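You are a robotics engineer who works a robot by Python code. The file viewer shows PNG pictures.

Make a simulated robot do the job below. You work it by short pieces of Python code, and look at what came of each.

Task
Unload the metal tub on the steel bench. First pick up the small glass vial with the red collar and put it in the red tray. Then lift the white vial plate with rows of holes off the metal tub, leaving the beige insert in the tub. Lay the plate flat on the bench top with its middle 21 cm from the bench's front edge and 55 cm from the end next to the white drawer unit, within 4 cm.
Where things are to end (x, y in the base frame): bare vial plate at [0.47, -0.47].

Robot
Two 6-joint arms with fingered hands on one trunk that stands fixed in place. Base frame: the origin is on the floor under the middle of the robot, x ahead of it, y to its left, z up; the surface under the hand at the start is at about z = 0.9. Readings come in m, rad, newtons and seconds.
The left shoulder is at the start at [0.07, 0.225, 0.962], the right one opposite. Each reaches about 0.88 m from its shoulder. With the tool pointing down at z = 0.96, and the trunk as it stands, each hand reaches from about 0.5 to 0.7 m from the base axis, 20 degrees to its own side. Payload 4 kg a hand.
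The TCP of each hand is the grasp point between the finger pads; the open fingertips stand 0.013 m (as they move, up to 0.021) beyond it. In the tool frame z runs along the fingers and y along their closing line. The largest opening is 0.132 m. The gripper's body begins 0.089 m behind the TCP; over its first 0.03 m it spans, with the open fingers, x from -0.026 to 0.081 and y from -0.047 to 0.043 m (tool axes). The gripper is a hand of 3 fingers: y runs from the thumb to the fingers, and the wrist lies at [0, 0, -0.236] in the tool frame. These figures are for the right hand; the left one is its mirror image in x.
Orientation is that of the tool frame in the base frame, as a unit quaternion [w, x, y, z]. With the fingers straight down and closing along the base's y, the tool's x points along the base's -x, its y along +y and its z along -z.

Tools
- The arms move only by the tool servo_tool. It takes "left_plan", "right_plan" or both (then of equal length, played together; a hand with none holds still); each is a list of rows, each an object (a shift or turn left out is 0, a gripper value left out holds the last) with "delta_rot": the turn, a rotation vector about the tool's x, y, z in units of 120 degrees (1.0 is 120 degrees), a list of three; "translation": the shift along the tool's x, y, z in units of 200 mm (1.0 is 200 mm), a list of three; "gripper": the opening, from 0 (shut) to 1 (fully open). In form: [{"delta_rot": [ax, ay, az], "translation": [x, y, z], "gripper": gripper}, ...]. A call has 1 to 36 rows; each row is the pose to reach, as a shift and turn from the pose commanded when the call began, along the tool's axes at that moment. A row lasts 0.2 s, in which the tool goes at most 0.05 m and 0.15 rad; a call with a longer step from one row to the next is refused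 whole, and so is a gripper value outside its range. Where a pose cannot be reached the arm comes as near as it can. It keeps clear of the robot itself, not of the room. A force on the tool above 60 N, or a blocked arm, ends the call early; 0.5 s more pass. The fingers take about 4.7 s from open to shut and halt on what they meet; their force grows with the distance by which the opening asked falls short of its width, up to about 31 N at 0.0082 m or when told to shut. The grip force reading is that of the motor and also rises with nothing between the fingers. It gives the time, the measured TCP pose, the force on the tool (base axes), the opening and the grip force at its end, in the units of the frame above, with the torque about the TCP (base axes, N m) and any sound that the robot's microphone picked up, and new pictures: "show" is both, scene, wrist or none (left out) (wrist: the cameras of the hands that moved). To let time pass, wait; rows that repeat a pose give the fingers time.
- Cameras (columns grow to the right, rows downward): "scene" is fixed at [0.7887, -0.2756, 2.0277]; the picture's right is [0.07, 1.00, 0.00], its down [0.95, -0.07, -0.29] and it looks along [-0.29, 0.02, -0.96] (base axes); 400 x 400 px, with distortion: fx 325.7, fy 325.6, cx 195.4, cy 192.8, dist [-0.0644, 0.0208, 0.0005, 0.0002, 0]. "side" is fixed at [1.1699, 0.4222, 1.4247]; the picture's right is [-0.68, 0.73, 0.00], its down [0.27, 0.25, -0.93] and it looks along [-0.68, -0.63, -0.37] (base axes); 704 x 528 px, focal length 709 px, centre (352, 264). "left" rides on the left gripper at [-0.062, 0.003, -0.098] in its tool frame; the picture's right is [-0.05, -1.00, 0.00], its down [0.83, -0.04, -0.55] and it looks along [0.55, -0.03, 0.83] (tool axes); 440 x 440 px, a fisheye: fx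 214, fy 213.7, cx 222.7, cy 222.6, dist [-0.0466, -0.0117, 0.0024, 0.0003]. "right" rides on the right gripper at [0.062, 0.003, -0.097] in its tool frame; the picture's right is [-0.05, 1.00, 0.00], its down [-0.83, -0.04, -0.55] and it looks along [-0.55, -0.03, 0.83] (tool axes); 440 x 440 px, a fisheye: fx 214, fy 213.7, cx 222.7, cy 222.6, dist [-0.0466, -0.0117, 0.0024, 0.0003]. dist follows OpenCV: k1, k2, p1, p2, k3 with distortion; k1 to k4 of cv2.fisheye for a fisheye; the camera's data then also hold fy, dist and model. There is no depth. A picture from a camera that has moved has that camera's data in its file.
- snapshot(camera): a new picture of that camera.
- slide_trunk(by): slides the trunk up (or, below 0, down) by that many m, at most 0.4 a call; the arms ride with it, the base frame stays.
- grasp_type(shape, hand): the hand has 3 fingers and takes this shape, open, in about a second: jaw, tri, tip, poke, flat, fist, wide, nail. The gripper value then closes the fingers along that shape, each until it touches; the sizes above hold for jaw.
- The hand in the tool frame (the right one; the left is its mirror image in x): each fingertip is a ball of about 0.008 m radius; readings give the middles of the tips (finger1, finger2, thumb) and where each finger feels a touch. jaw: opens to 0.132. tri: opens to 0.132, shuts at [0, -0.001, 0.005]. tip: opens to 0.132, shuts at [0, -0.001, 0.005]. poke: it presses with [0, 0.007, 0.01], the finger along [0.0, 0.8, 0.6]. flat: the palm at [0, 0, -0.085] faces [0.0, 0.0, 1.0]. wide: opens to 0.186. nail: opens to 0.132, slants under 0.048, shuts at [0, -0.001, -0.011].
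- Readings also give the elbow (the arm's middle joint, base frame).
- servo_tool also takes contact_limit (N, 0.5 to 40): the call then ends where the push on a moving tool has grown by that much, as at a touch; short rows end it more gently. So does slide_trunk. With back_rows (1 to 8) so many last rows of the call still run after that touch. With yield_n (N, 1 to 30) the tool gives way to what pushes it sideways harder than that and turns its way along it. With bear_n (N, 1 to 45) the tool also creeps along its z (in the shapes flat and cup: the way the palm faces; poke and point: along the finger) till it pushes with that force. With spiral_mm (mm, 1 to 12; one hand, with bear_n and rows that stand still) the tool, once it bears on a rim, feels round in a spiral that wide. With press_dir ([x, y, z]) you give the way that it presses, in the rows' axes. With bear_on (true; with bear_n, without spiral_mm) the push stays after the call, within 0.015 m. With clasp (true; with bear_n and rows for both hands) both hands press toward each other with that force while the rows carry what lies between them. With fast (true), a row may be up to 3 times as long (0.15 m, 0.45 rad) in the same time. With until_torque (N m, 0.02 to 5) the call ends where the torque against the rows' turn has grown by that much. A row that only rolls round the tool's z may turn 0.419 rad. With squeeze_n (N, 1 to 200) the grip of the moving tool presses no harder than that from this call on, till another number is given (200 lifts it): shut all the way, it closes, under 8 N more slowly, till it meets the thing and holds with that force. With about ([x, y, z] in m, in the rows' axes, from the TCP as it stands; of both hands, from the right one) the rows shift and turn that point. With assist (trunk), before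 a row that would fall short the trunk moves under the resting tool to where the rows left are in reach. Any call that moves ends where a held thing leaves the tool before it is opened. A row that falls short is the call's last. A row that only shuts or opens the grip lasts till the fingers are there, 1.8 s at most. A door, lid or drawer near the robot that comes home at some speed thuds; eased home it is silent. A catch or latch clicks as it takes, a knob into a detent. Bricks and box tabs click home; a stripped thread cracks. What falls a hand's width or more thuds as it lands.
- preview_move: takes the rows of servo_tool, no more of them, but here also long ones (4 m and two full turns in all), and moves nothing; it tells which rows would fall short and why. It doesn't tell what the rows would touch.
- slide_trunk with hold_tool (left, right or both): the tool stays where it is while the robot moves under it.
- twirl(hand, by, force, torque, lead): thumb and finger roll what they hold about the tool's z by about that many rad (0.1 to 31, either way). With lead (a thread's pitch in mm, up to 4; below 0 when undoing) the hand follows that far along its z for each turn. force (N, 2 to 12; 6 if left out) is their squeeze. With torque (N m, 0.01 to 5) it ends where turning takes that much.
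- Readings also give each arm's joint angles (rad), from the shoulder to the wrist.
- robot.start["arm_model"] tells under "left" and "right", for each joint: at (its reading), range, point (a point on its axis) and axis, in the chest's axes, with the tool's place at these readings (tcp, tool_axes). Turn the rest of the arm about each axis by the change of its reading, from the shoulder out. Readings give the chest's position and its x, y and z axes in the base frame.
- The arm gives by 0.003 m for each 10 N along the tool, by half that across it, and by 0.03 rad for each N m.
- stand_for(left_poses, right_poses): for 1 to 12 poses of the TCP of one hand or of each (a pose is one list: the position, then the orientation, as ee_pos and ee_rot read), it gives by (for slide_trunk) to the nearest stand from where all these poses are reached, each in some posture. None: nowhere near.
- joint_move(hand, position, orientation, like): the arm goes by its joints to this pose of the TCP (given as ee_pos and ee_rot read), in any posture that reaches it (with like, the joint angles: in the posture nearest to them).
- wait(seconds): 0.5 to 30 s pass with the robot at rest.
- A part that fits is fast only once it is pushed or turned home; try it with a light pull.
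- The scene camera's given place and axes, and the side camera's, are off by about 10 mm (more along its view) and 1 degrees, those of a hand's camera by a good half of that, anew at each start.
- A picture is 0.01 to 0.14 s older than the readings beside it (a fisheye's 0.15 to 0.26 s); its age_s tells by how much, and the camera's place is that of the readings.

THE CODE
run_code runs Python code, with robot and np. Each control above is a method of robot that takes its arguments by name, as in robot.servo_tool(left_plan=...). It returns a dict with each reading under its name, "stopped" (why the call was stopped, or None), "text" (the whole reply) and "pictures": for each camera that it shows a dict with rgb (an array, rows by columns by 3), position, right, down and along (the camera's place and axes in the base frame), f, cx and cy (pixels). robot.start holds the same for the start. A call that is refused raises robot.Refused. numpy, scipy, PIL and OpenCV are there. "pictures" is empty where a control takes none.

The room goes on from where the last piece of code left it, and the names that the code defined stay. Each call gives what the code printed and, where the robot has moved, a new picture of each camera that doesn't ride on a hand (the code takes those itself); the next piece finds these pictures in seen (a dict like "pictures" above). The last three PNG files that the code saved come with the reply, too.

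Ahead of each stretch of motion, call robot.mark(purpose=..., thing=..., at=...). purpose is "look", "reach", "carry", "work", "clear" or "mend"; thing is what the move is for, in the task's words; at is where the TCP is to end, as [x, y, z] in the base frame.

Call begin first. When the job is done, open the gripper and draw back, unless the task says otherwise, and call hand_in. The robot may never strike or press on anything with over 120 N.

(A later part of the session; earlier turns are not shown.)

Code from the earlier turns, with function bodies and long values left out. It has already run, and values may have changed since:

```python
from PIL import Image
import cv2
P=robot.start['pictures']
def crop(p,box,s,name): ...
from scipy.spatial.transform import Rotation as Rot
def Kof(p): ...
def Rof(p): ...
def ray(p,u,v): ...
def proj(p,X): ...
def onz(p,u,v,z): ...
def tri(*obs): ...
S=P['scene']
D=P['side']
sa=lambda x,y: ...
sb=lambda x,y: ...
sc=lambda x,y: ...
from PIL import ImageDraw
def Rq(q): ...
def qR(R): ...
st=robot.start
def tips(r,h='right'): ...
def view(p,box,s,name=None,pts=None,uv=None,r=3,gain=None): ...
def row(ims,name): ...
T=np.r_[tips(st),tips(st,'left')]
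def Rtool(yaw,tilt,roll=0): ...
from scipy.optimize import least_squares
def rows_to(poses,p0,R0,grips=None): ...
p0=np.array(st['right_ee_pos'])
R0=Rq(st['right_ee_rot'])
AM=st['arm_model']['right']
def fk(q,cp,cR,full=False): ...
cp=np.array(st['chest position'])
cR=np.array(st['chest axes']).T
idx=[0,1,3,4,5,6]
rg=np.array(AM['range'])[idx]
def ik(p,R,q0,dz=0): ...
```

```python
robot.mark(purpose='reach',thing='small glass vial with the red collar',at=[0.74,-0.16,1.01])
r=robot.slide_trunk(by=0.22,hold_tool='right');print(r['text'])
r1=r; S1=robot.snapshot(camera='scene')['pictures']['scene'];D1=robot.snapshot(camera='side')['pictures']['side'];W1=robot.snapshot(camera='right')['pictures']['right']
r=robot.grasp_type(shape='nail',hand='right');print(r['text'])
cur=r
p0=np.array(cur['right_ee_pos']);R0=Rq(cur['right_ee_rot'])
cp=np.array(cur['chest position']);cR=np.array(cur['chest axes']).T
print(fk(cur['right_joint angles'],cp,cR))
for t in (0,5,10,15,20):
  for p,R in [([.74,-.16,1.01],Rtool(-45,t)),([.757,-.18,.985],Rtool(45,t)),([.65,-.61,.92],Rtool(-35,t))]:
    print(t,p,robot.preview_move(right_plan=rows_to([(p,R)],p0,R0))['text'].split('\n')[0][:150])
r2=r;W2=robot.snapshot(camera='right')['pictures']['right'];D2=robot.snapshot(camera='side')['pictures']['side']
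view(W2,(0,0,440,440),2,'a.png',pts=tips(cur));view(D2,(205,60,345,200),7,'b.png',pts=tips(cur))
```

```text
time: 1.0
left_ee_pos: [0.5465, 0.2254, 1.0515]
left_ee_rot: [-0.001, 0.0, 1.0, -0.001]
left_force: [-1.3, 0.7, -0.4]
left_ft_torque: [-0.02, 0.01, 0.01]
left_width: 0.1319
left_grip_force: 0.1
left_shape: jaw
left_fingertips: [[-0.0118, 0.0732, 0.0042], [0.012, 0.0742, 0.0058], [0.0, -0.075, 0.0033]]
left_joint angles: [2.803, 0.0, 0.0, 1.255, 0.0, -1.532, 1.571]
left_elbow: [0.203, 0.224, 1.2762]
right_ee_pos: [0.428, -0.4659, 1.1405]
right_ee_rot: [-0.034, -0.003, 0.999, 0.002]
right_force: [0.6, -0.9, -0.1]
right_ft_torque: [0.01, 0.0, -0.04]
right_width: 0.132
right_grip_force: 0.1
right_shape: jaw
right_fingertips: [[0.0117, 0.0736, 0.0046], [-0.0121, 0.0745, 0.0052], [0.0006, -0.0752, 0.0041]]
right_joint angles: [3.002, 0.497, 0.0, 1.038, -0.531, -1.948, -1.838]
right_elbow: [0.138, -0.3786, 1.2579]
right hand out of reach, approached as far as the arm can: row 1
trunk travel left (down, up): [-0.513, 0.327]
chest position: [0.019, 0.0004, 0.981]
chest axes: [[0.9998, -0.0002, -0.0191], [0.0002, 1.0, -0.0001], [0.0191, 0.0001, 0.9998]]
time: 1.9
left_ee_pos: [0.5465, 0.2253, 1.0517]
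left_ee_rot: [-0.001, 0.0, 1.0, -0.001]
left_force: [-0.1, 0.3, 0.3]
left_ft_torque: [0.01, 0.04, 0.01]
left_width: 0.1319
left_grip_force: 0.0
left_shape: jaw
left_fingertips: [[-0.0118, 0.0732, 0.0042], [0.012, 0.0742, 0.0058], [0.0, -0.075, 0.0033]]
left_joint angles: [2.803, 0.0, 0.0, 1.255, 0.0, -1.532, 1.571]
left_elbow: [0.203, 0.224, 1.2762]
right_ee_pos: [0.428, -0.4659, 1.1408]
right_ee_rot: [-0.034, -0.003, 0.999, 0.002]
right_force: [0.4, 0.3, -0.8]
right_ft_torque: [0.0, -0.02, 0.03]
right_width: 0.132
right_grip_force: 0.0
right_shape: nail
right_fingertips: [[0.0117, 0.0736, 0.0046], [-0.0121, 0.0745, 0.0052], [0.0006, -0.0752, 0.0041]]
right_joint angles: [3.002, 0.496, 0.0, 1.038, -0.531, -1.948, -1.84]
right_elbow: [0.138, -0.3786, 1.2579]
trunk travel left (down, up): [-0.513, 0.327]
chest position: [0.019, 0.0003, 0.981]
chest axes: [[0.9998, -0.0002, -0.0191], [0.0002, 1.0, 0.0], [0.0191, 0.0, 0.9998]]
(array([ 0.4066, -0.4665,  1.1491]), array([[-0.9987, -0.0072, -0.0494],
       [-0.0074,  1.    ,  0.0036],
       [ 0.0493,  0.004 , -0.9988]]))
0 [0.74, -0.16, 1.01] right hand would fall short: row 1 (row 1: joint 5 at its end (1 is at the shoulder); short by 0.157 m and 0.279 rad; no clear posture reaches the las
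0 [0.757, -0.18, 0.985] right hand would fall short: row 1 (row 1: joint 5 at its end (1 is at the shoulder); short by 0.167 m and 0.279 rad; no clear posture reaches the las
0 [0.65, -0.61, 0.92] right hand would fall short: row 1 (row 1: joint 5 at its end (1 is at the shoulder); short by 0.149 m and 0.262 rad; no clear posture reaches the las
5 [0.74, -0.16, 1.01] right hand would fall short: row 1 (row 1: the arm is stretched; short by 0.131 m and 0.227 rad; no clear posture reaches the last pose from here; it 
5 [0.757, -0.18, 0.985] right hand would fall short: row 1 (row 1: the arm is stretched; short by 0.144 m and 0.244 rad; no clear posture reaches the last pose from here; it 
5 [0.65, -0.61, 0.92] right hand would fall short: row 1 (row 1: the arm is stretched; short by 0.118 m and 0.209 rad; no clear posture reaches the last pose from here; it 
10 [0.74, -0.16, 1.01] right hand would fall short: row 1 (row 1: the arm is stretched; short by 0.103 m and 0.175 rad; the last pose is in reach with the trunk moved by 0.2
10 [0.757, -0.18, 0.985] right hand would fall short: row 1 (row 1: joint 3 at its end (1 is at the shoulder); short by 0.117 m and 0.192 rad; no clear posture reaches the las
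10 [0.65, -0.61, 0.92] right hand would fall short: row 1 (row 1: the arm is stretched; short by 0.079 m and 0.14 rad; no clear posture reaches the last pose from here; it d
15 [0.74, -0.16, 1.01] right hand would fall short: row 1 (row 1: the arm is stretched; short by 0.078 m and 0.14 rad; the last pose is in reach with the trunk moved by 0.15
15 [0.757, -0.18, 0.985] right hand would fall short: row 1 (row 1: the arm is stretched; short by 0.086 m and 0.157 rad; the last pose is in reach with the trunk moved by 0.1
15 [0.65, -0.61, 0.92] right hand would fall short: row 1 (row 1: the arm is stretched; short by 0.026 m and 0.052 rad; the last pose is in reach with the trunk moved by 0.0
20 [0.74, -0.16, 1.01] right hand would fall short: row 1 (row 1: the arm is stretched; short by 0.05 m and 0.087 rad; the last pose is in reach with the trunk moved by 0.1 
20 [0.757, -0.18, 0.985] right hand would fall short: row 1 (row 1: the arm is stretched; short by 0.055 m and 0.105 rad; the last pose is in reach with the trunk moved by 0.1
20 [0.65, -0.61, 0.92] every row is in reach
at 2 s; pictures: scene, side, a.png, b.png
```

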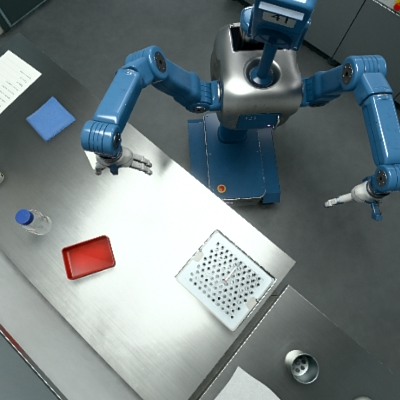

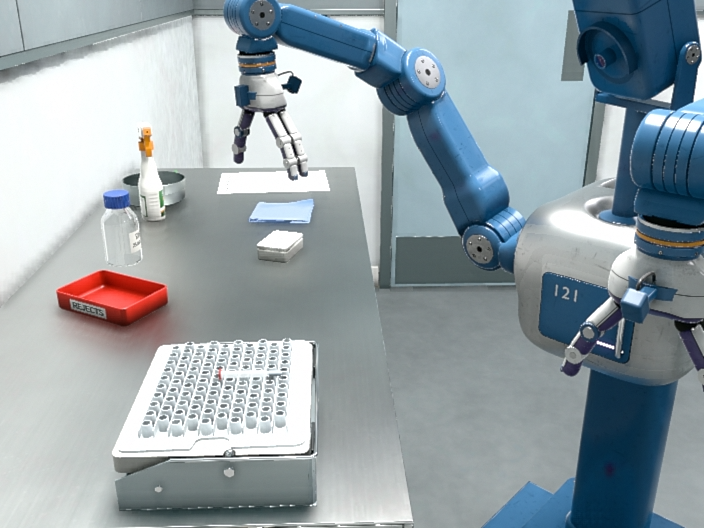

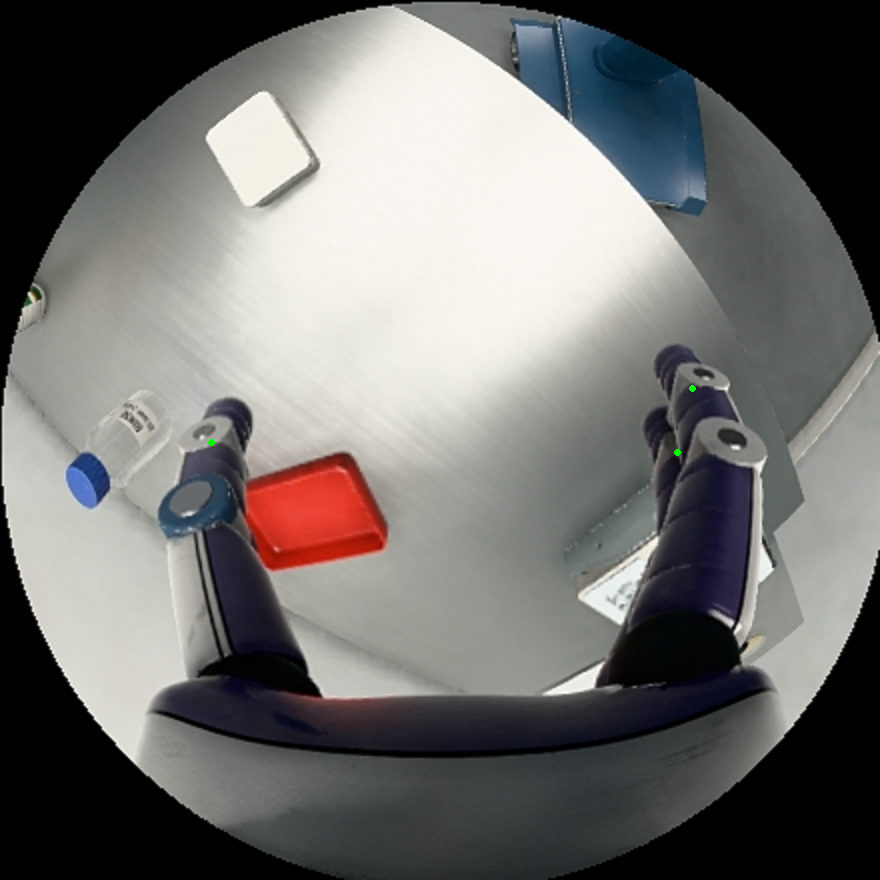

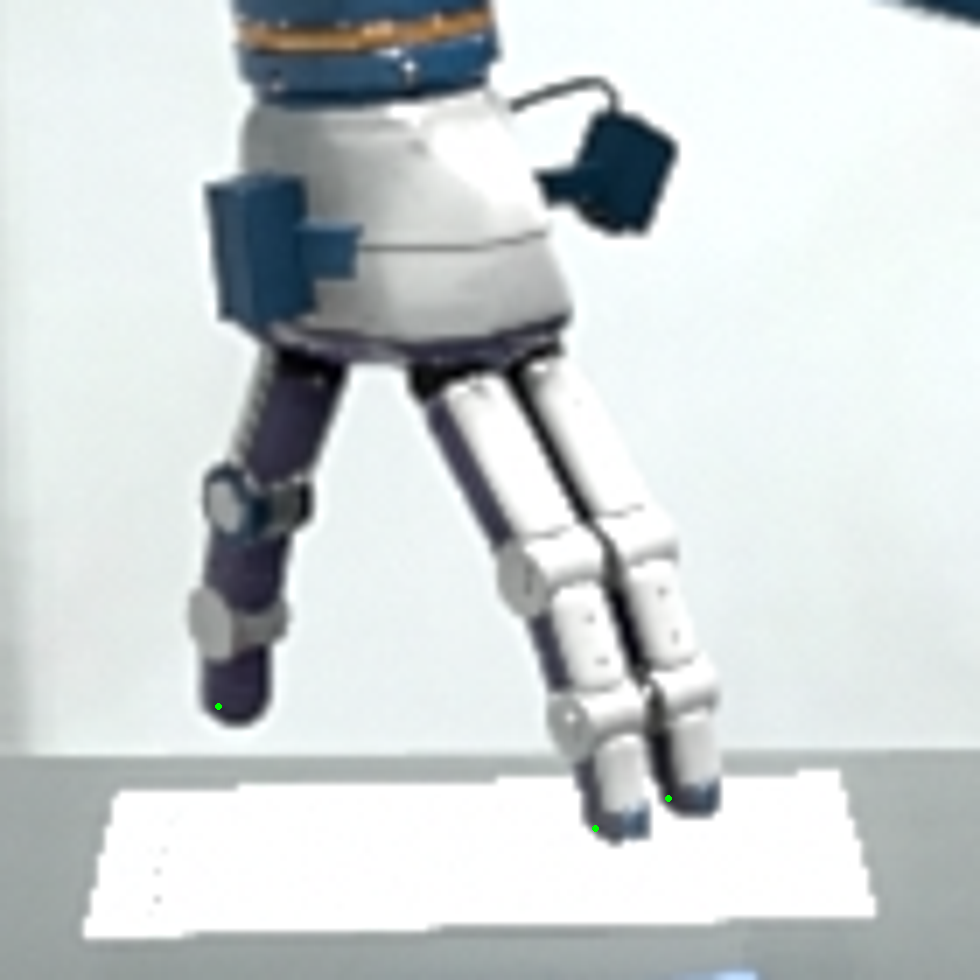

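```python
def uvof(box,s,x,y): return (box[0]+(x+.5)/s-.5,box[1]+(y+.5)/s-.5)
def adj(p,d,Rt=None):
    q=dict(p);R=Rof(p);U,_,V=np.linalg.svd(R);R=U@V
    q['position']=np.array(p['position'])+R@d[:3];R=R@Rot.from_rotvec(d[3:]).as_matrix()
    q['right'],q['down'],q['along']=R.T;return q
W0=P['right']
T=np.r_[tips(st),tips(st,'left')]
known=[('D',D,T[2],uvof((225,110),7,108,324),.7),('D',D,T[1],uvof((225,110),7,486,444),.7),('D',D,T[0],uvof((225,110),7,560,420),.7),('D',D,T[5],uvof((545,320),7,166,440),1),
('S',S,T[2],uvof((85,135),9,117,322),.7),('S',S,T[0],uvof((85,135),9,580,256),.7),('S',S,T[1],uvof((85,135),9,580,325),.7),('S',S,T[5],uvof((315,175),9,83,277),.7),
('W',W0,T[2],uvof((80,150),4,138,243),1),('W',W0,T[0],uvof((80,150),4,1036,134),1),('W',W0,T[1],uvof((80,150),4,1008,256),1)]
c3=lambda x,y:uvof((0,100),3,x,y)
w4=lambda x,y:uvof((80,150),4,x,y)
w2=lambda x,y:uvof((0,0),2,x,y)
free={'collar':[('D',D,sa(600,268)[1:],.7),('S',S,sb(518,521)[1:],.5)],
'nl':[('D',D,sa(232,514)[1:],.5),('S',S,sb(577,816)[1:],.4)],
'nr':[('D',D,sa(900,465)[1:],.5),('S',S,sb(793,509)[1:],.4)],
'fr':[('D',D,sa(933,101)[1:],.5),('S',S,sb(463,229)[1:],.4)],
'fl':[('D',D,sa(380,138)[1:],.5),('S',S,sb(246,517)[1:],.4)],
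'tip':[('D',D,sa(905,265)[1:],1),('S',S,sb(640,380)[1:],1)],
'bench':[('D',D,(412,523),1.5),('S',S,sb(1088,374)[1:],.7),('W',W0,w2(804,496),1.5)],
't1':[('D',D,c3(500,560),2),('S',S,sc(321,708)[1:],1),('W',W0,w4(382,295),1.5)],
't2':[('D',D,c3(376,627),2),('S',S,sc(345,794)[1:],1),('W',W0,w4(458,478),1.5)],
't3':[('D',D,c3(171,573),2),('S',S,sc(209,838)[1:],1),('W',W0,w4(230,521),1.5)],
't4':[('D',D,c3(311,512),2),('S',S,sc(187,747)[1:],1)],
'cap':[('D',D,c3(349,281),1),('S',S,sc(68,649)[1:],.7),('W',W0,w2(88,482),1.5)],
}
def BA(extra=None,x_extra=()):
    names=list(free)
    X0=[tri(*[(p,*uv) for _,p,uv,_ in free[n]])[0] for n in names]
    ci={'S':0,'D':6,'W':12}
    sig=np.r_[.007,.007,.012,.012,.012,.012,.007,.007,.012,.012,.012,.012,.004,.004,.006,.007,.007,.007]
    def f(x):
        o=[x[:18]/sig];cache={}
        def cam(c,p):
            if id(p) not in cache: cache[id(p)]=adj(p,x[ci[c]:ci[c]+6])
            return cache[id(p)]
        for c,p,X,uv,s in known:o.append((proj(cam(c,p),X)[0]-uv)/s)
        for i,n in enumerate(names):
            for c,p,uv,s in free[n]:o.append((proj(cam(c,p),x[18+3*i:21+3*i])[0]-uv)/s)
        if extra:o.append(extra(cam,x[18+3*len(names):]))
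        return np.concatenate(o)
    s=least_squares(f,np.r_[np.zeros(18),np.ravel(X0),x_extra],x_scale=.01)
    sd=np.sqrt(np.diag(np.linalg.inv(s.jac.T@s.jac)))
    print('rms',np.sqrt(np.mean(s.fun**2)),'max',abs(s.fun).max())
    cal={c:s.x[i:i+6] for c,i in ci.items()};print(cal)
    pts={n:s.x[18+3*i:21+3*i] for i,n in enumerate(names)}
    for i,n in enumerate(names):print(n,pts[n],sd[18+3*i:21+3*i])
    print(s.x[18+3*len(names):],sd[18+3*len(names):])
    return cal,pts,s.x[18+3*len(names):]
cal,pts,_=BA()
```

```text
rms 0.5889416108945081 max 1.9095460150485906
{'S': array([-0.0052,  0.0004, -0.0004,  0.0089,  0.0008, -0.    ]), 'D': array([-0.0091, -0.0005, -0.0107, -0.004 ,  0.0045,  0.0002]), 'W': array([-0.0024,  0.0063, -0.011 , -0.0087, -0.0066,  0.0047])}
collar [ 0.7516 -0.1882  0.9932] [0.0017 0.0018 0.0022]
nl [ 0.8608 -0.1749  0.9856] [0.0017 0.0018 0.0024]
nr [ 0.754  -0.0801  0.9886] [0.0017 0.0015 0.002 ]
fr [ 0.6361 -0.1986  0.9887] [0.0015 0.0014 0.0016]
fl [ 0.7425 -0.2929  0.9854] [0.0015 0.0017 0.002 ]
tip [ 0.7018 -0.1358  0.9935] [0.0025 0.0026 0.0027]
bench [0.7065 0.0704 0.8975] [0.0024 0.0019 0.0027]
t1 [ 0.5726 -0.5705  0.9261] [0.0023 0.0026 0.0035]
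t2 [ 0.6749 -0.542   0.9353] [0.0024 0.0026 0.0033]
t3 [ 0.7144 -0.6908  0.9345] [0.0025 0.0033 0.0038]
t4 [ 0.6123 -0.7202  0.9324] [0.0034 0.0049 0.0054]
cap [ 0.5198 -0.8091  1.0406] [0.0019 0.0032 0.0025]
[] []
at 2 s; pictures: none, as the robot has not moved
```

```python
robot.mark(purpose='reach',thing='small glass vial with the red collar',at=[0.731,-0.166,0.995])
cur=robot.slide_trunk(by=0.22)
def brief(r):
    print('\n'.join(l for l in r['text'].split('\n') if not l.startswith(('left_','chest axes','trunk travel'))))
brief(cur)
p0=np.array(cur['right_ee_pos']);R0=Rq(cur['right_ee_rot'])
cp=np.array(cur['chest position']);cR=np.array(cur['chest axes']).T
print(fk(cur['right_joint angles'],cp,cR))
for t in (0,5,8,12,16):
  for p,R in [([.731,-.166,.995],Rtool(-46,t)),([.724,-.159,1.05],Rtool(-46,t)),([.749,-.187,.985],Rtool(45,t)),([.64,-.62,.915],Rtool(-46,t))]:
    print(t,p,robot.preview_move(right_plan=rows_to([(p,R)],p0,R0))['text'].split('\n')[0][:150])
```

```text
time: 5.2
right_ee_pos: [0.4304, -0.4683, 1.3584]
right_ee_rot: [-0.04, -0.002, 0.999, 0.002]
right_force: [-0.6, -0.9, -0.1]
right_ft_torque: [0.02, -0.02, 0.01]
right_width: 0.132
right_grip_force: 0.1
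right_shape: nail
right_fingertips: [[0.0117, 0.0736, 0.0046], [-0.0121, 0.0745, 0.0052], [0.0006, -0.0752, 0.0041]]
right_joint angles: [3.002, 0.497, 0.0, 1.04, -0.536, -1.957, -1.84]
right_elbow: [0.1411, -0.3787, 1.4738]
chest position: [0.0241, 0.0003, 1.1999]
(array([ 0.4093, -0.4669,  1.3673]), array([[-0.9981, -0.0062, -0.0612],
       [-0.0064,  1.    ,  0.0025],
       [ 0.0612,  0.0029, -0.9981]]))
0 [0.731, -0.166, 0.995] right hand would fall short: row 1 (row 1: the arm is stretched; short by 0.036 m and 0.052 rad; no clear posture reaches the last pose from here; it 
0 [0.724, -0.159, 1.05] right hand would fall short: row 1 (row 1: the arm is stretched; short by 0.033 m and 0.052 rad; no clear posture reaches the last pose from here; it 
0 [0.749, -0.187, 0.985] right hand would fall short: row 1 (row 1: the arm is stretched; short by 0.067 m and 0.105 rad; no clear posture reaches the last pose from here; it 
0 [0.64, -0.62, 0.915] right hand would fall short: row 1 (row 1: the arm is stretched; short by 0.104 m and 0.157 rad; no clear posture reaches the last pose from here; it 
5 [0.731, -0.166, 0.995] right hand would fall short: row 1 (row 1: the arm is stretched; short by 0.011 m and 0.017 rad; no clear posture reaches the last pose from here; it 
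5 [0.724, -0.159, 1.05] right hand would fall short: row 1 (row 1: the arm is stretched; short by 0.008 m and 0.017 rad; the last pose is in reach with the trunk moved by 0.0
5 [0.749, -0.187, 0.985] right hand would fall short: row 1 (row 1: the arm is stretched; short by 0.039 m and 0.052 rad; no clear posture reaches the last pose from here; it 
5 [0.64, -0.62, 0.915] right hand would fall short: row 1 (row 1: the arm is stretched; short by 0.064 m and 0.105 rad; no clear posture reaches the last pose from here; it 
8 [0.731, -0.166, 0.995] every row is in reach
8 [0.724, -0.159, 1.05] every row is in reach
8 [0.749, -0.187, 0.985] right hand would fall short: row 1 (row 1: the arm is stretched; short by 0.022 m and 0.035 rad; no clear posture reaches the last pose from here; it 
8 [0.64, -0.62, 0.915] right hand would fall short: row 1 (row 1: the arm is stretched; short by 0.04 m and 0.07 rad; no clear posture reaches the last pose from here; it do
12 [0.731, -0.166, 0.995] every row is in reach
12 [0.724, -0.159, 1.05] every row is in reach
12 [0.749, -0.187, 0.985] every row is in reach
12 [0.64, -0.62, 0.915] right hand would fall short: row 1 (row 1: the arm is stretched; short by 0.007 m and 0.017 rad; no clear posture reaches the last pose from here; it 
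16 [0.731, -0.166, 0.995] every row is in reach
16 [0.724, -0.159, 1.05] every row is in reach
16 [0.749, -0.187, 0.985] every row is in reach
16 [0.64, -0.62, 0.915] every row is in reach
at 5 s; pictures: scene, side
```

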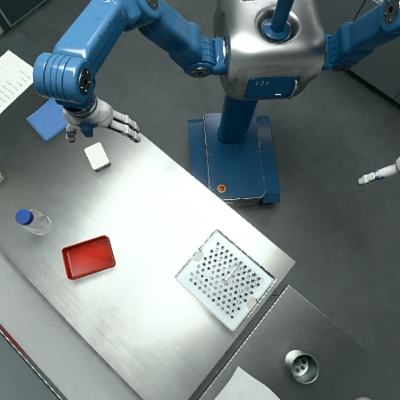

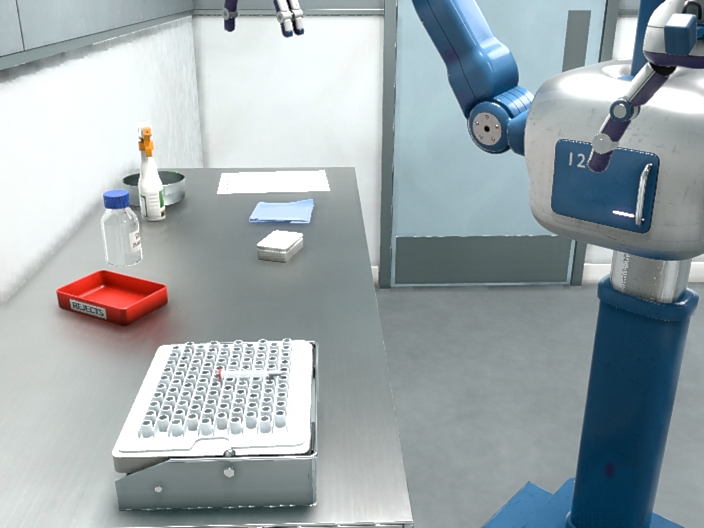

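```python
from scipy.spatial.transform import Slerp
from math import comb
def pose(): return np.array(cur['right_ee_pos']),Rq(cur['right_ee_rot'])
def path(ctrl,R1,n,g0=None,g1=None,rspan=(0,1),gspan=(0,1),ease=True,base=None):
    p0,R0=base or pose();C=np.array([p0]+[np.array(c,float) for c in ctrl]);m=len(C)-1
    tt=np.linspace(0,1,400);B=sum(comb(m,i)*((1-tt)**(m-i)*tt**i)[:,None]*C[i] for i in range(m+1))
    L=np.r_[0,np.cumsum(np.linalg.norm(np.diff(B,axis=0),axis=1)+1e-12)];L/=L[-1]
    sl=Slerp([0,1],Rot.from_matrix([R0,R1]));ps=[];gs=[]
    for k in range(1,n+1):
        t=k/n;s=(.25*t+.75*(3*t*t-2*t**3)) if ease else t
        p=np.array([np.interp(s,L,B[:,j]) for j in range(3)])
        ps.append((p,sl(np.clip((s-rspan[0])/(rspan[1]-rspan[0]),0,1)).as_matrix()))
        gs.append(None if g1 is None else (g1 if g0 is None else g0+(g1-g0)*np.clip((t-gspan[0])/(gspan[1]-gspan[0]),0,1)))
    return rows_to(ps,p0,R0,gs)
def go(rows,**k):
    global cur
    pv=robot.preview_move(right_plan=rows)['text']
    if not pv.startswith('every row'): print('NOT MOVED',pv);return False
    cur=robot.servo_tool(right_plan=rows,**k);brief(cur);print('stopped',cur['stopped']);return True
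def snap(c): return robot.snapshot(camera=c)['pictures'][c]
r3=cur;W3=snap('right');S3=snap('scene');D3=snap('side')
Rv=Rtool(-46,12);pv=np.array([.731,-.166,.993]);pre=pv-.055*Rv[:,2]
if go(path([[.63,-.24,1.2],pre],Rv,20,g1=.19)):
    r4=cur;W4=snap('right');D4=snap('side');S4=snap('scene')
    mk=np.r_[tips(cur),[pts[k] for k in('collar','tip','nl','nr','fr','fl')]]
    view(adj(W4,cal['W']),(0,0,440,440),3,'a.png',pts=mk);view(adj(D4,cal['D']),(150,240,330,440),6,'b.png',pts=mk)
```

```text
time: 10.4
right_ee_pos: [0.7276, -0.1578, 1.0619]
right_ee_rot: [0.115, 0.392, 0.912, -0.038]
right_force: [-0.9, -0.3, -0.3]
right_ft_torque: [0.01, 0.02, 0.0]
right_width: 0.0241
right_grip_force: 0.1
right_shape: nail
right_fingertips: [[0.0119, 0.0201, -0.011], [-0.0127, 0.0197, -0.0106], [0.0006, -0.0204, -0.0114]]
right_joint angles: [2.169, -0.19, 0.0, 0.84, -0.093, -1.15, -0.562]
right_elbow: [0.3484, -0.1646, 1.3528]
right joints allow a turn about the tool's z of: [3.491, -2.443]
chest position: [0.0238, 0.0004, 1.1999]
stopped None
at 10 s; pictures: scene, side, a.png, b.png
```

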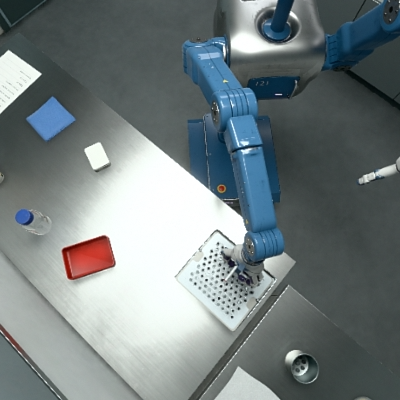

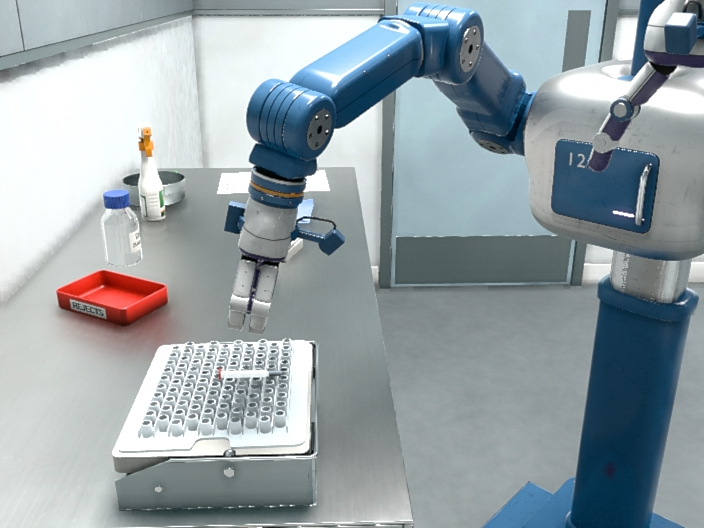

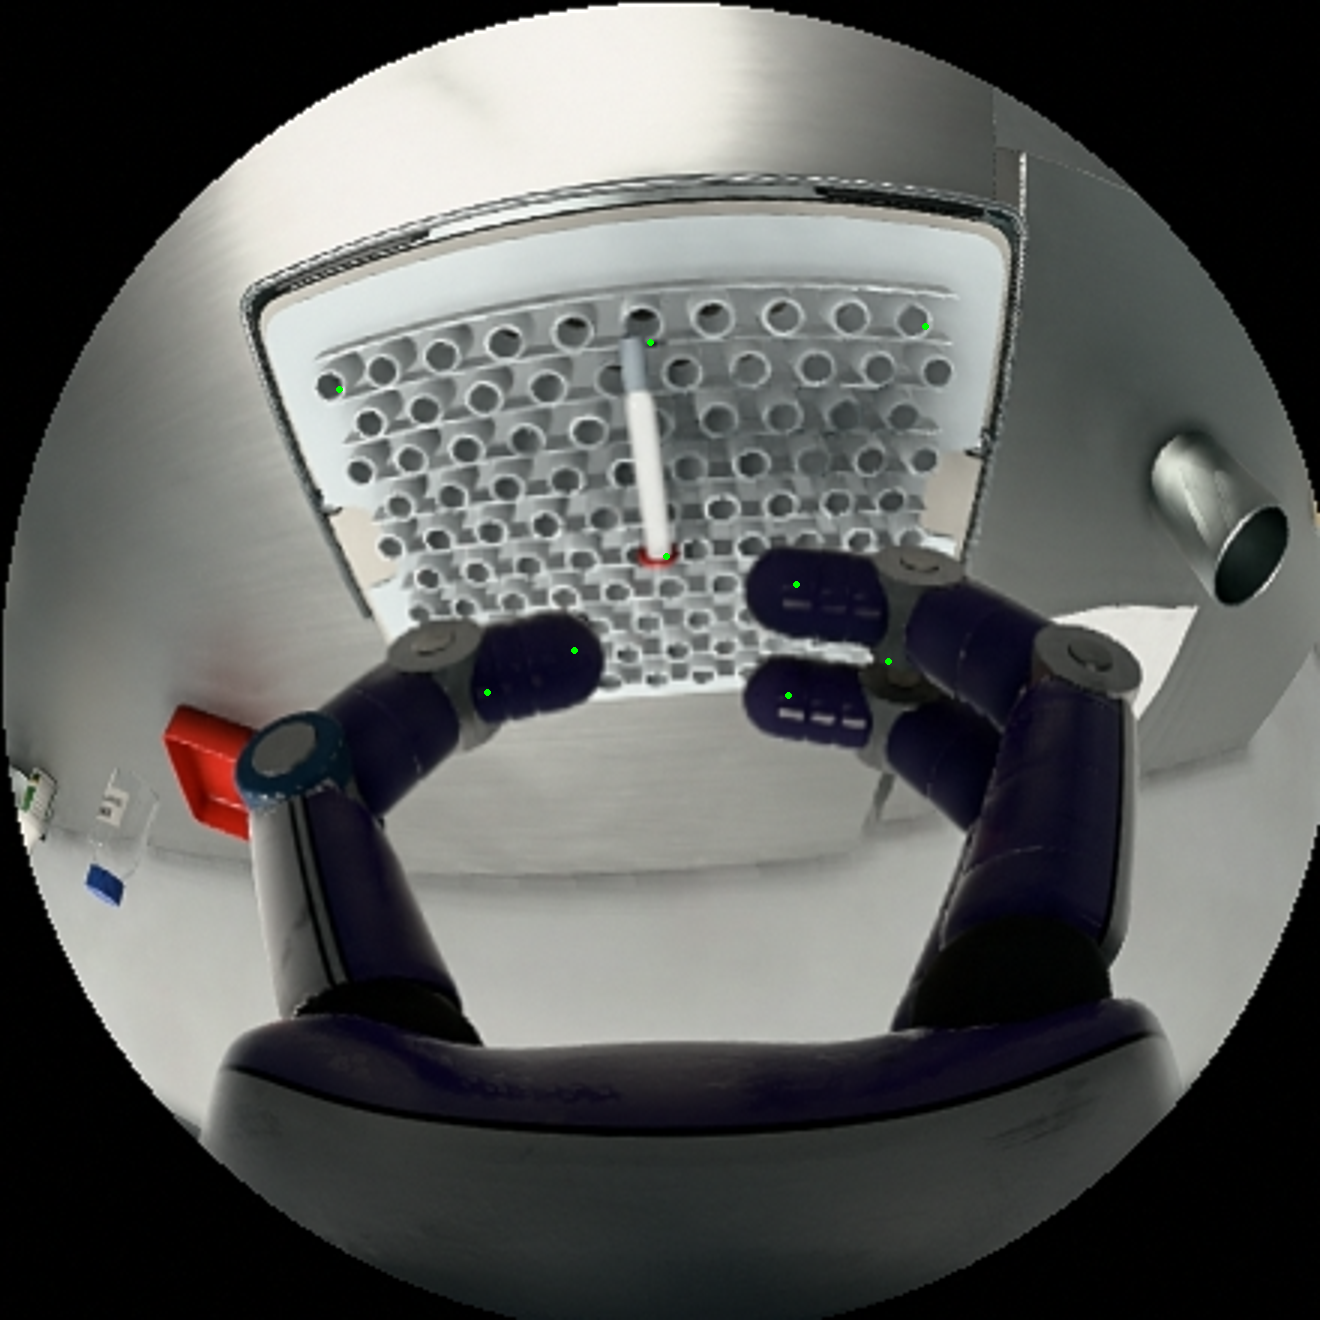

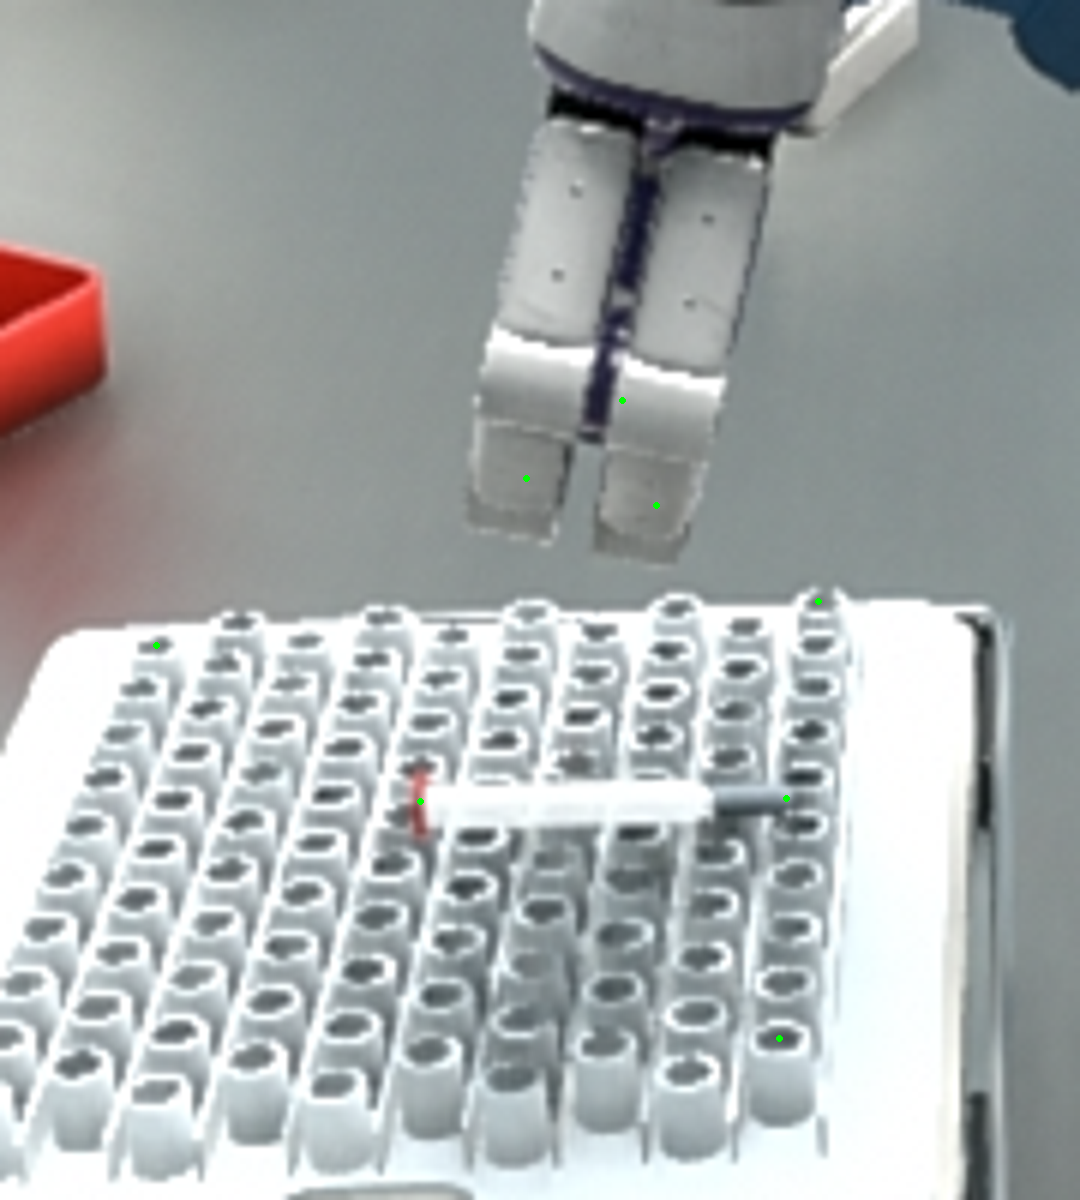

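```python
w3=lambda x,y:uvof((0,0),3,x,y); d6=lambda x,y:uvof((150,240),6,x,y)
WR=[[(329,386),(382,370),(441,355),(504,343),(572,331),(641,323),(712,318),(782,316),(849,317),(914,320)],
[(369,423),(424,410),(484,398),(546,387),None,(681,373),(749,369),(816,368),(878,369),(937,372)],
[(358,471),(410,460),(465,449),(525,439),(588,430),None,(718,419),(782,416),(845,415),(904,416)],
[(399,505),(451,497),(507,488),(566,480),(627,473),(689,467),(751,463),(812,461),(870,460),(925,461)],
[(389,546),(438,539),(490,531),(545,524),(603,518),None,(721,509),(780,505),(837,502),(891,501)]]
gW=[((i,j),w3(*q)) for j,rw in enumerate(WR) for i,q in enumerate(rw) if q]
gD=[((i,0),d6(*q)) for i,q in enumerate([(819,601),(817,644),(814,687),(810,732),(803,777),(801,825),(795,876),(792,927),(785,982),(779,1038)])]
for j,(a,b) in enumerate([((745,626),(690,1070)),((676,608),(604,1045)),((599,632),(511,1077)),((529,613),(427,1051)),((453,636),(333,1084)),((383,618),(252,1057)),((305,641),(154,1090)),((241,622),(78,1063))]):
    gD+=[((0,j+1),d6(*a)),((9,j+1),d6(*b))]
gS=[((9,9),sb(577,816)[1:]),((9,0),sb(793,509)[1:]),((0,0),sb(463,229)[1:]),((0,9),sb(246,517)[1:])]
def gridR(g): return Rot.from_euler('ZYX',[g[3],g[4],g[5]]).as_matrix()
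def gl(g,ij):
    ij=np.array(ij,float);return np.c_[(ij[:,0]+.5*(ij[:,1]%2)-4.75)*g[6],(4.5-ij[:,1])*g[7],0*ij[:,0]]
def grid(g,ij): return g[:3]+gl(g,ij)@gridR(g).T
gobs=[('W',W4,gW,.7),('D',D,gD,.5),('S',S,gS,.4)]
def extra(cam,g):
    return np.concatenate([((proj(cam(c,p),grid(g,[a for a,b in L]))-np.array([b for a,b in L]))/s).ravel() for c,p,L,s in gobs])
for k in('nl','nr','fr','fl'):free.pop(k,None)
T4=tips(r4)
known+=[('W',W4,T4[2],w3(557,660),1.),('W',W4,T4[0],w3(792,594),1.),('W',W4,T4[1],w3(785,698),1.)]
free['collar'].append(('W',W4,w3(657,556),.7));free['tip'].append(('W',W4,w3(631,338),.7))
free['neck']=[('W',W4,w3(638,395),.7),('D',D,d6(710,800),.7)]
cal,pts,G=BA(extra,[.749,-.187,.987,np.pi/4,0,0,.0185,.0157])
print(np.degrees(G[3:6]))
allij=[(i,j) for i in range(10) for j in range(10)]
mk=np.r_[tips(cur),[pts[k] for k in('collar','tip','neck')],grid(G,allij)]
view(adj(W4,cal['W']),(70,50,360,270),5,'a.png',pts=mk,gain=.7,r=2);view(adj(D4,cal['D']),(150,290,330,470),7,'b.png',pts=mk,r=2)
```

```text
rms 0.5729640079589285 max 2.820071566762749
{'S': array([-0.0071,  0.0017,  0.0031,  0.011 ,  0.0018, -0.0002]), 'D': array([-0.0084,  0.002 , -0.0084, -0.0016,  0.0043, -0.0012]), 'W': array([-0.0007,  0.0054, -0.0095, -0.0094, -0.0092,  0.0034])}
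collar [ 0.7499 -0.1891  0.9921] [0.0007 0.0009 0.0012]
tip [ 0.6987 -0.1378  0.9911] [0.0007 0.0008 0.0016]
bench [0.7043 0.0694 0.8961] [0.002  0.0017 0.0025]
t1 [ 0.5717 -0.5696  0.9264] [0.0022 0.0024 0.0034]
t2 [ 0.6736 -0.5414  0.9353] [0.0023 0.0024 0.0032]
t3 [ 0.7131 -0.6897  0.9346] [0.0023 0.003  0.0036]
t4 [ 0.6109 -0.7195  0.9323] [0.0032 0.0048 0.0053]
cap [ 0.5193 -0.8078  1.0407] [0.0018 0.0029 0.0024]
neck [ 0.7103 -0.1492  0.9916] [0.0007 0.0008 0.0013]
[ 0.746  -0.1877  0.9852  0.7842  0.0004  0.0184  0.0186  0.0158] [0.0005 0.0005 0.0009 0.0023 0.0029 0.0045 0.0001 0.0001]
[44.9288  0.0213  1.0544]
at 10 s; pictures: a.png, b.png
```

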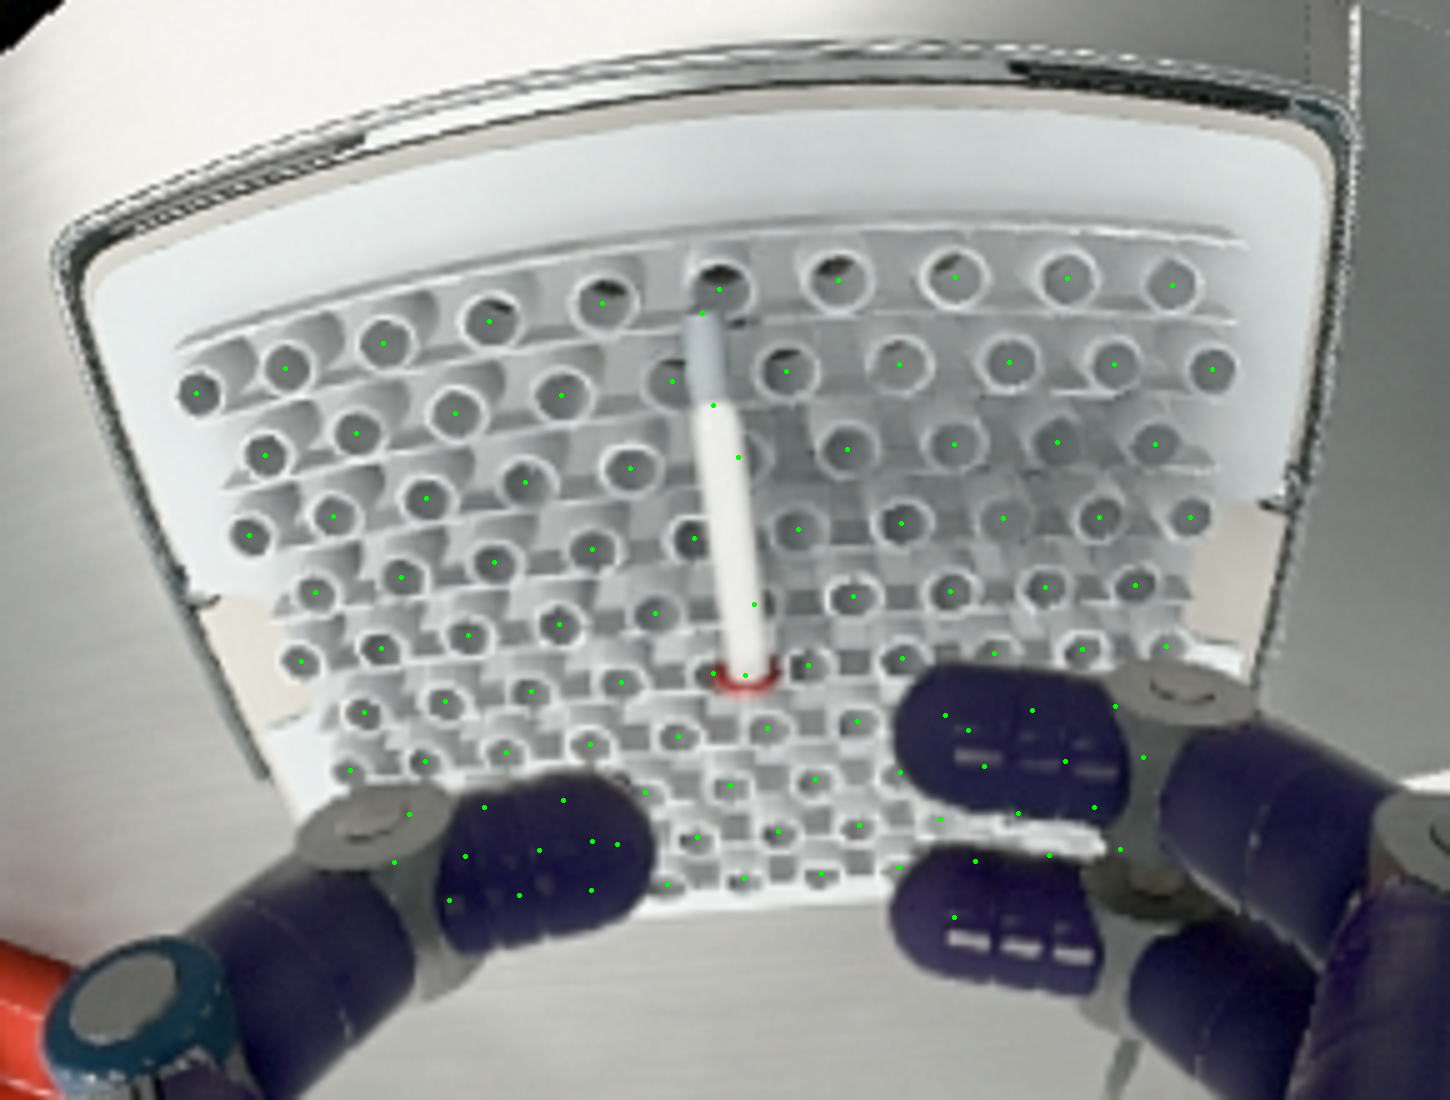

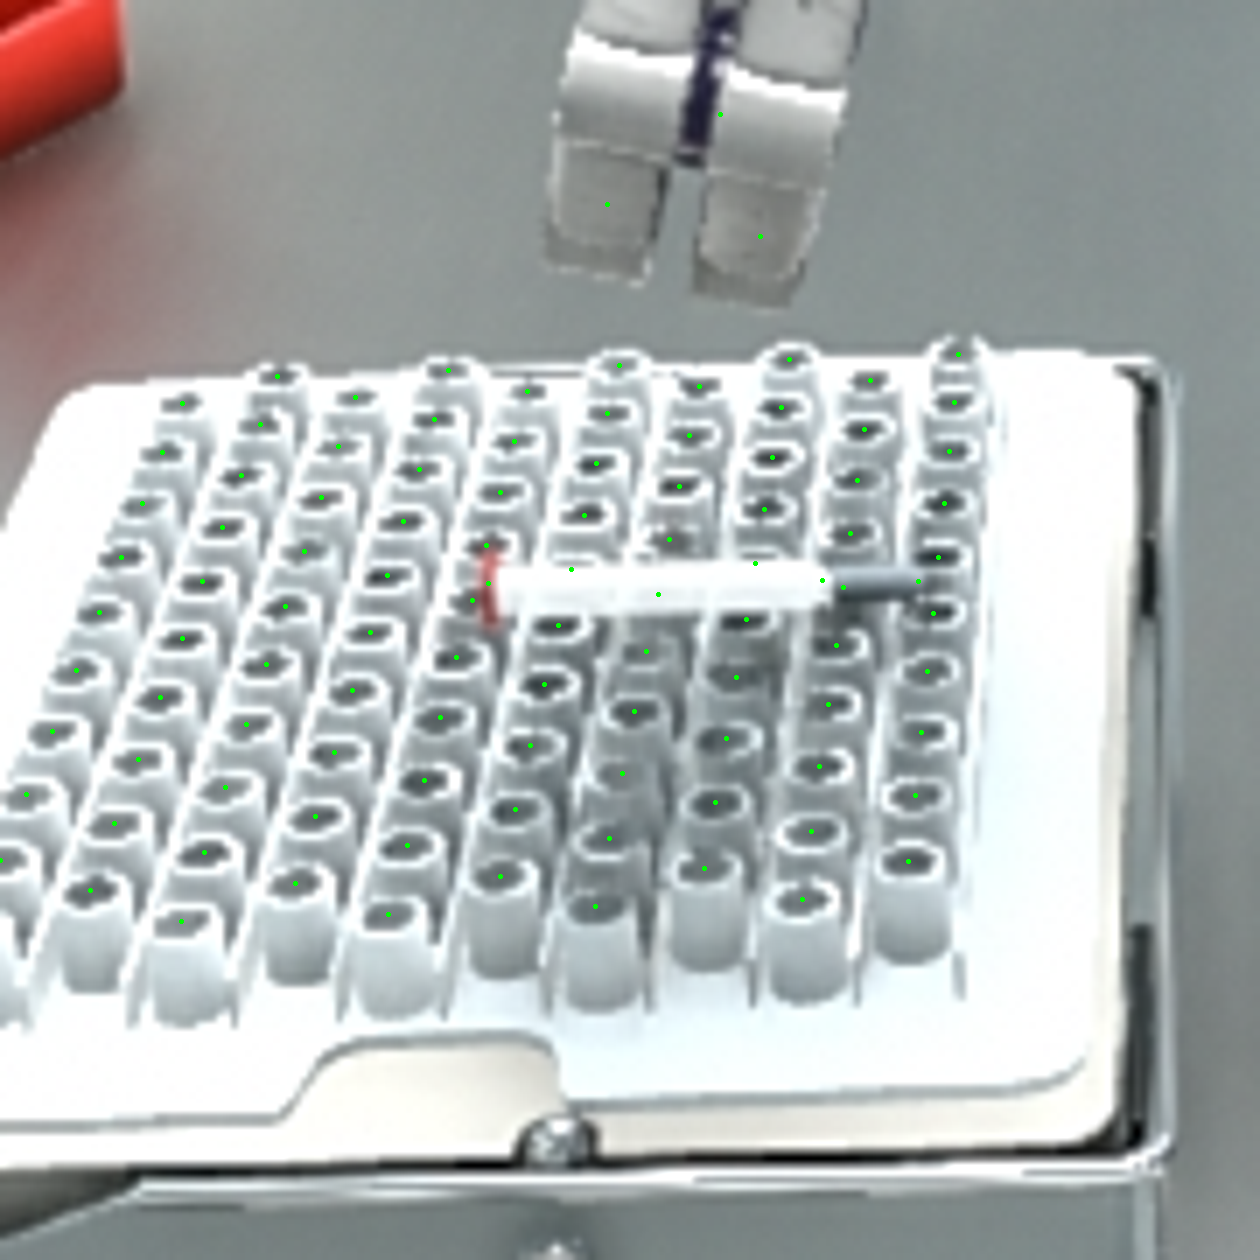

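```python
p0,R0=pose();Wc=adj(W4,cal['W'])
def ontool(p,uv,x,p0,R0):
    o,d=ray(p,*uv);o=R0.T@(o-p0);d=R0.T@d;return o+d*(x-o[0])/d[0]
w5=lambda x,y:uvof((70,50),5,x,y)
for dx in(.009,.011):
  print('f1 DIP',ontool(Wc,w5(1183,690),.012+dx,p0,R0),'PIP',ontool(Wc,w3(1088,660),.012+dx,p0,R0),'th DIP',ontool(Wc,w5(375,827),dx,p0,R0),'PIP',ontool(Wc,w3(285,752),dx+.003,p0,R0))
  Wo=adj(W0,cal['W']);a,b=np.array(st['right_ee_pos']),Rq(st['right_ee_rot'])
  print('open f1 DIP',ontool(Wo,w4(1086,153),.012+dx,a,b),'PIP',ontool(Wo,w4(1141,285),.012+dx,a,b),'th DIP',ontool(Wo,w4(90,268),dx,a,b),'PIP',ontool(Wo,w4(62,397),dx+.003,a,b))
ax=(pts['tip']-pts['collar']);ax/=np.linalg.norm(ax);print(ax,np.degrees(np.arctan2(-ax[1],-ax[0])))
pv=pts['collar']+ax*.033;print(pv)
print(Rtool(-45,0,2)[:,2])
for t,ro in [(4,0),(5,0),(6,0),(7,0),(3,-2),(4,-2),(5,-2),(4,-3)]:
    print(t,ro,robot.preview_move(right_plan=rows_to([([pv[0],pv[1],.988],Rtool(-45,t,ro))],p0,R0))['text'].split('\n')[0][:120])
```

```text
f1 DIP [ 0.021   0.0393 -0.0211] PIP [ 0.021   0.0551 -0.0496] th DIP [ 0.009  -0.0415 -0.0194] PIP [ 0.012  -0.0558 -0.0508]
open f1 DIP [ 0.021   0.0673 -0.02  ] PIP [ 0.021   0.057  -0.0497] th DIP [ 0.009  -0.068  -0.0173] PIP [ 0.012  -0.0536 -0.049 ]
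f1 DIP [ 0.023   0.0375 -0.0253] PIP [ 0.023   0.0526 -0.0524] th DIP [ 0.011  -0.0399 -0.0227] PIP [ 0.014  -0.0535 -0.053 ]
open f1 DIP [ 0.023   0.0642 -0.0242] PIP [ 0.023   0.0544 -0.0525] th DIP [ 0.011  -0.0653 -0.0207] PIP [ 0.014  -0.0513 -0.0513]
[-0.7065  0.7075 -0.0134] -45.04006478221071
[ 0.7266 -0.1657  0.9916]
[-0.0247 -0.0247 -0.9994]
4 0 right hand would fall short: row 1 (row 1: the arm is stretched; short by 0.009 m and 0.017 rad; no clear posture reache
5 0 every row is in reach
6 0 every row is in reach
7 0 every row is in reach
3 -2 every row is in reach
4 -2 every row is in reach
5 -2 every row is in reach
4 -3 every row is in reach
at 10 s; pictures: scene, side
```

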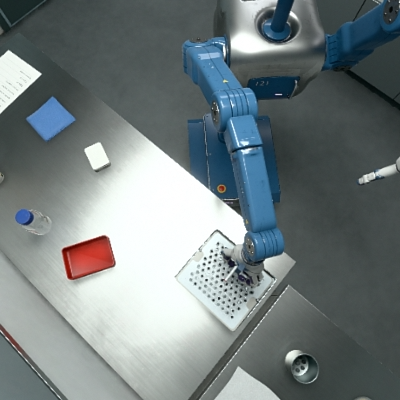

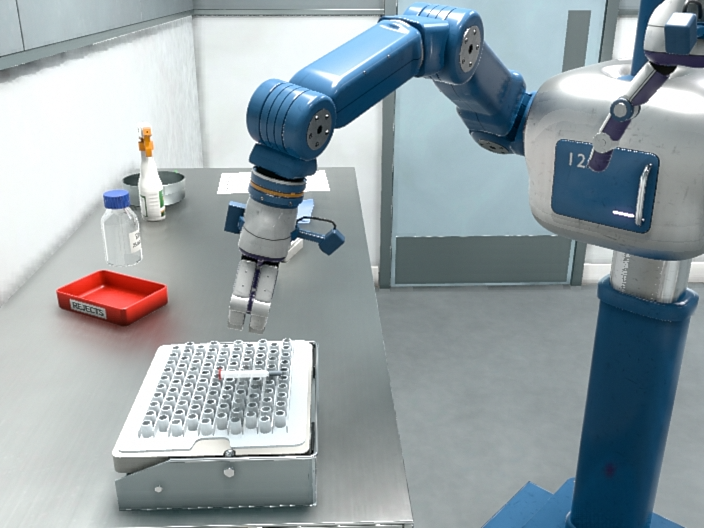

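```python
Rv=Rtool(-45,6,-1)
robot.mark(purpose='reach',thing='small glass vial with the red collar',at=[0.7275,-0.166,0.986])
if go(path([[.7275,-.166,.997]],Rv,6,rspan=(0,.8))):
    r5=cur;W5=snap('right');D5=snap('side')
    print(tips(cur),Rot.from_matrix(Rv.T@pose()[1]).as_rotvec())
    mk=np.r_[tips(cur),[pts[k] for k in('collar','tip','neck')],grid(G,allij)]
    view(adj(W5,cal['W']),(70,70,370,300),4,'a.png',pts=mk,gain=.7,r=2);view(adj(D5,cal['D']),(190,310,310,420),8,'b.png',pts=mk[:6],r=2)
```

```text
time: 12.7
right_ee_pos: [0.7278, -0.1662, 0.9979]
right_ee_rot: [0.047, 0.378, 0.925, -0.012]
right_force: [-1.1, -0.1, -0.4]
right_ft_torque: [-0.03, 0.02, 0.05]
right_width: 0.0241
right_grip_force: 0.0
right_shape: nail
right_fingertips: [[0.0119, 0.0201, -0.011], [-0.0127, 0.0197, -0.0106], [0.0006, -0.0204, -0.0114]]
right_joint angles: [1.997, -0.126, 0.0, 0.702, -0.019, -1.203, -0.67]
right_elbow: [0.3749, -0.1853, 1.3037]
right joints allow a turn about the tool's z of: [3.665, -2.269]
chest position: [0.0241, 0.0004, 1.1999]
stopped None
[[ 0.7326 -0.1429  1.008 ]
 [ 0.7498 -0.1604  1.0099]
 [ 0.7122 -0.1797  1.0089]] [ 0.0032  0.0088 -0.0087]
at 13 s; pictures: scene, side, a.png, b.png
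```

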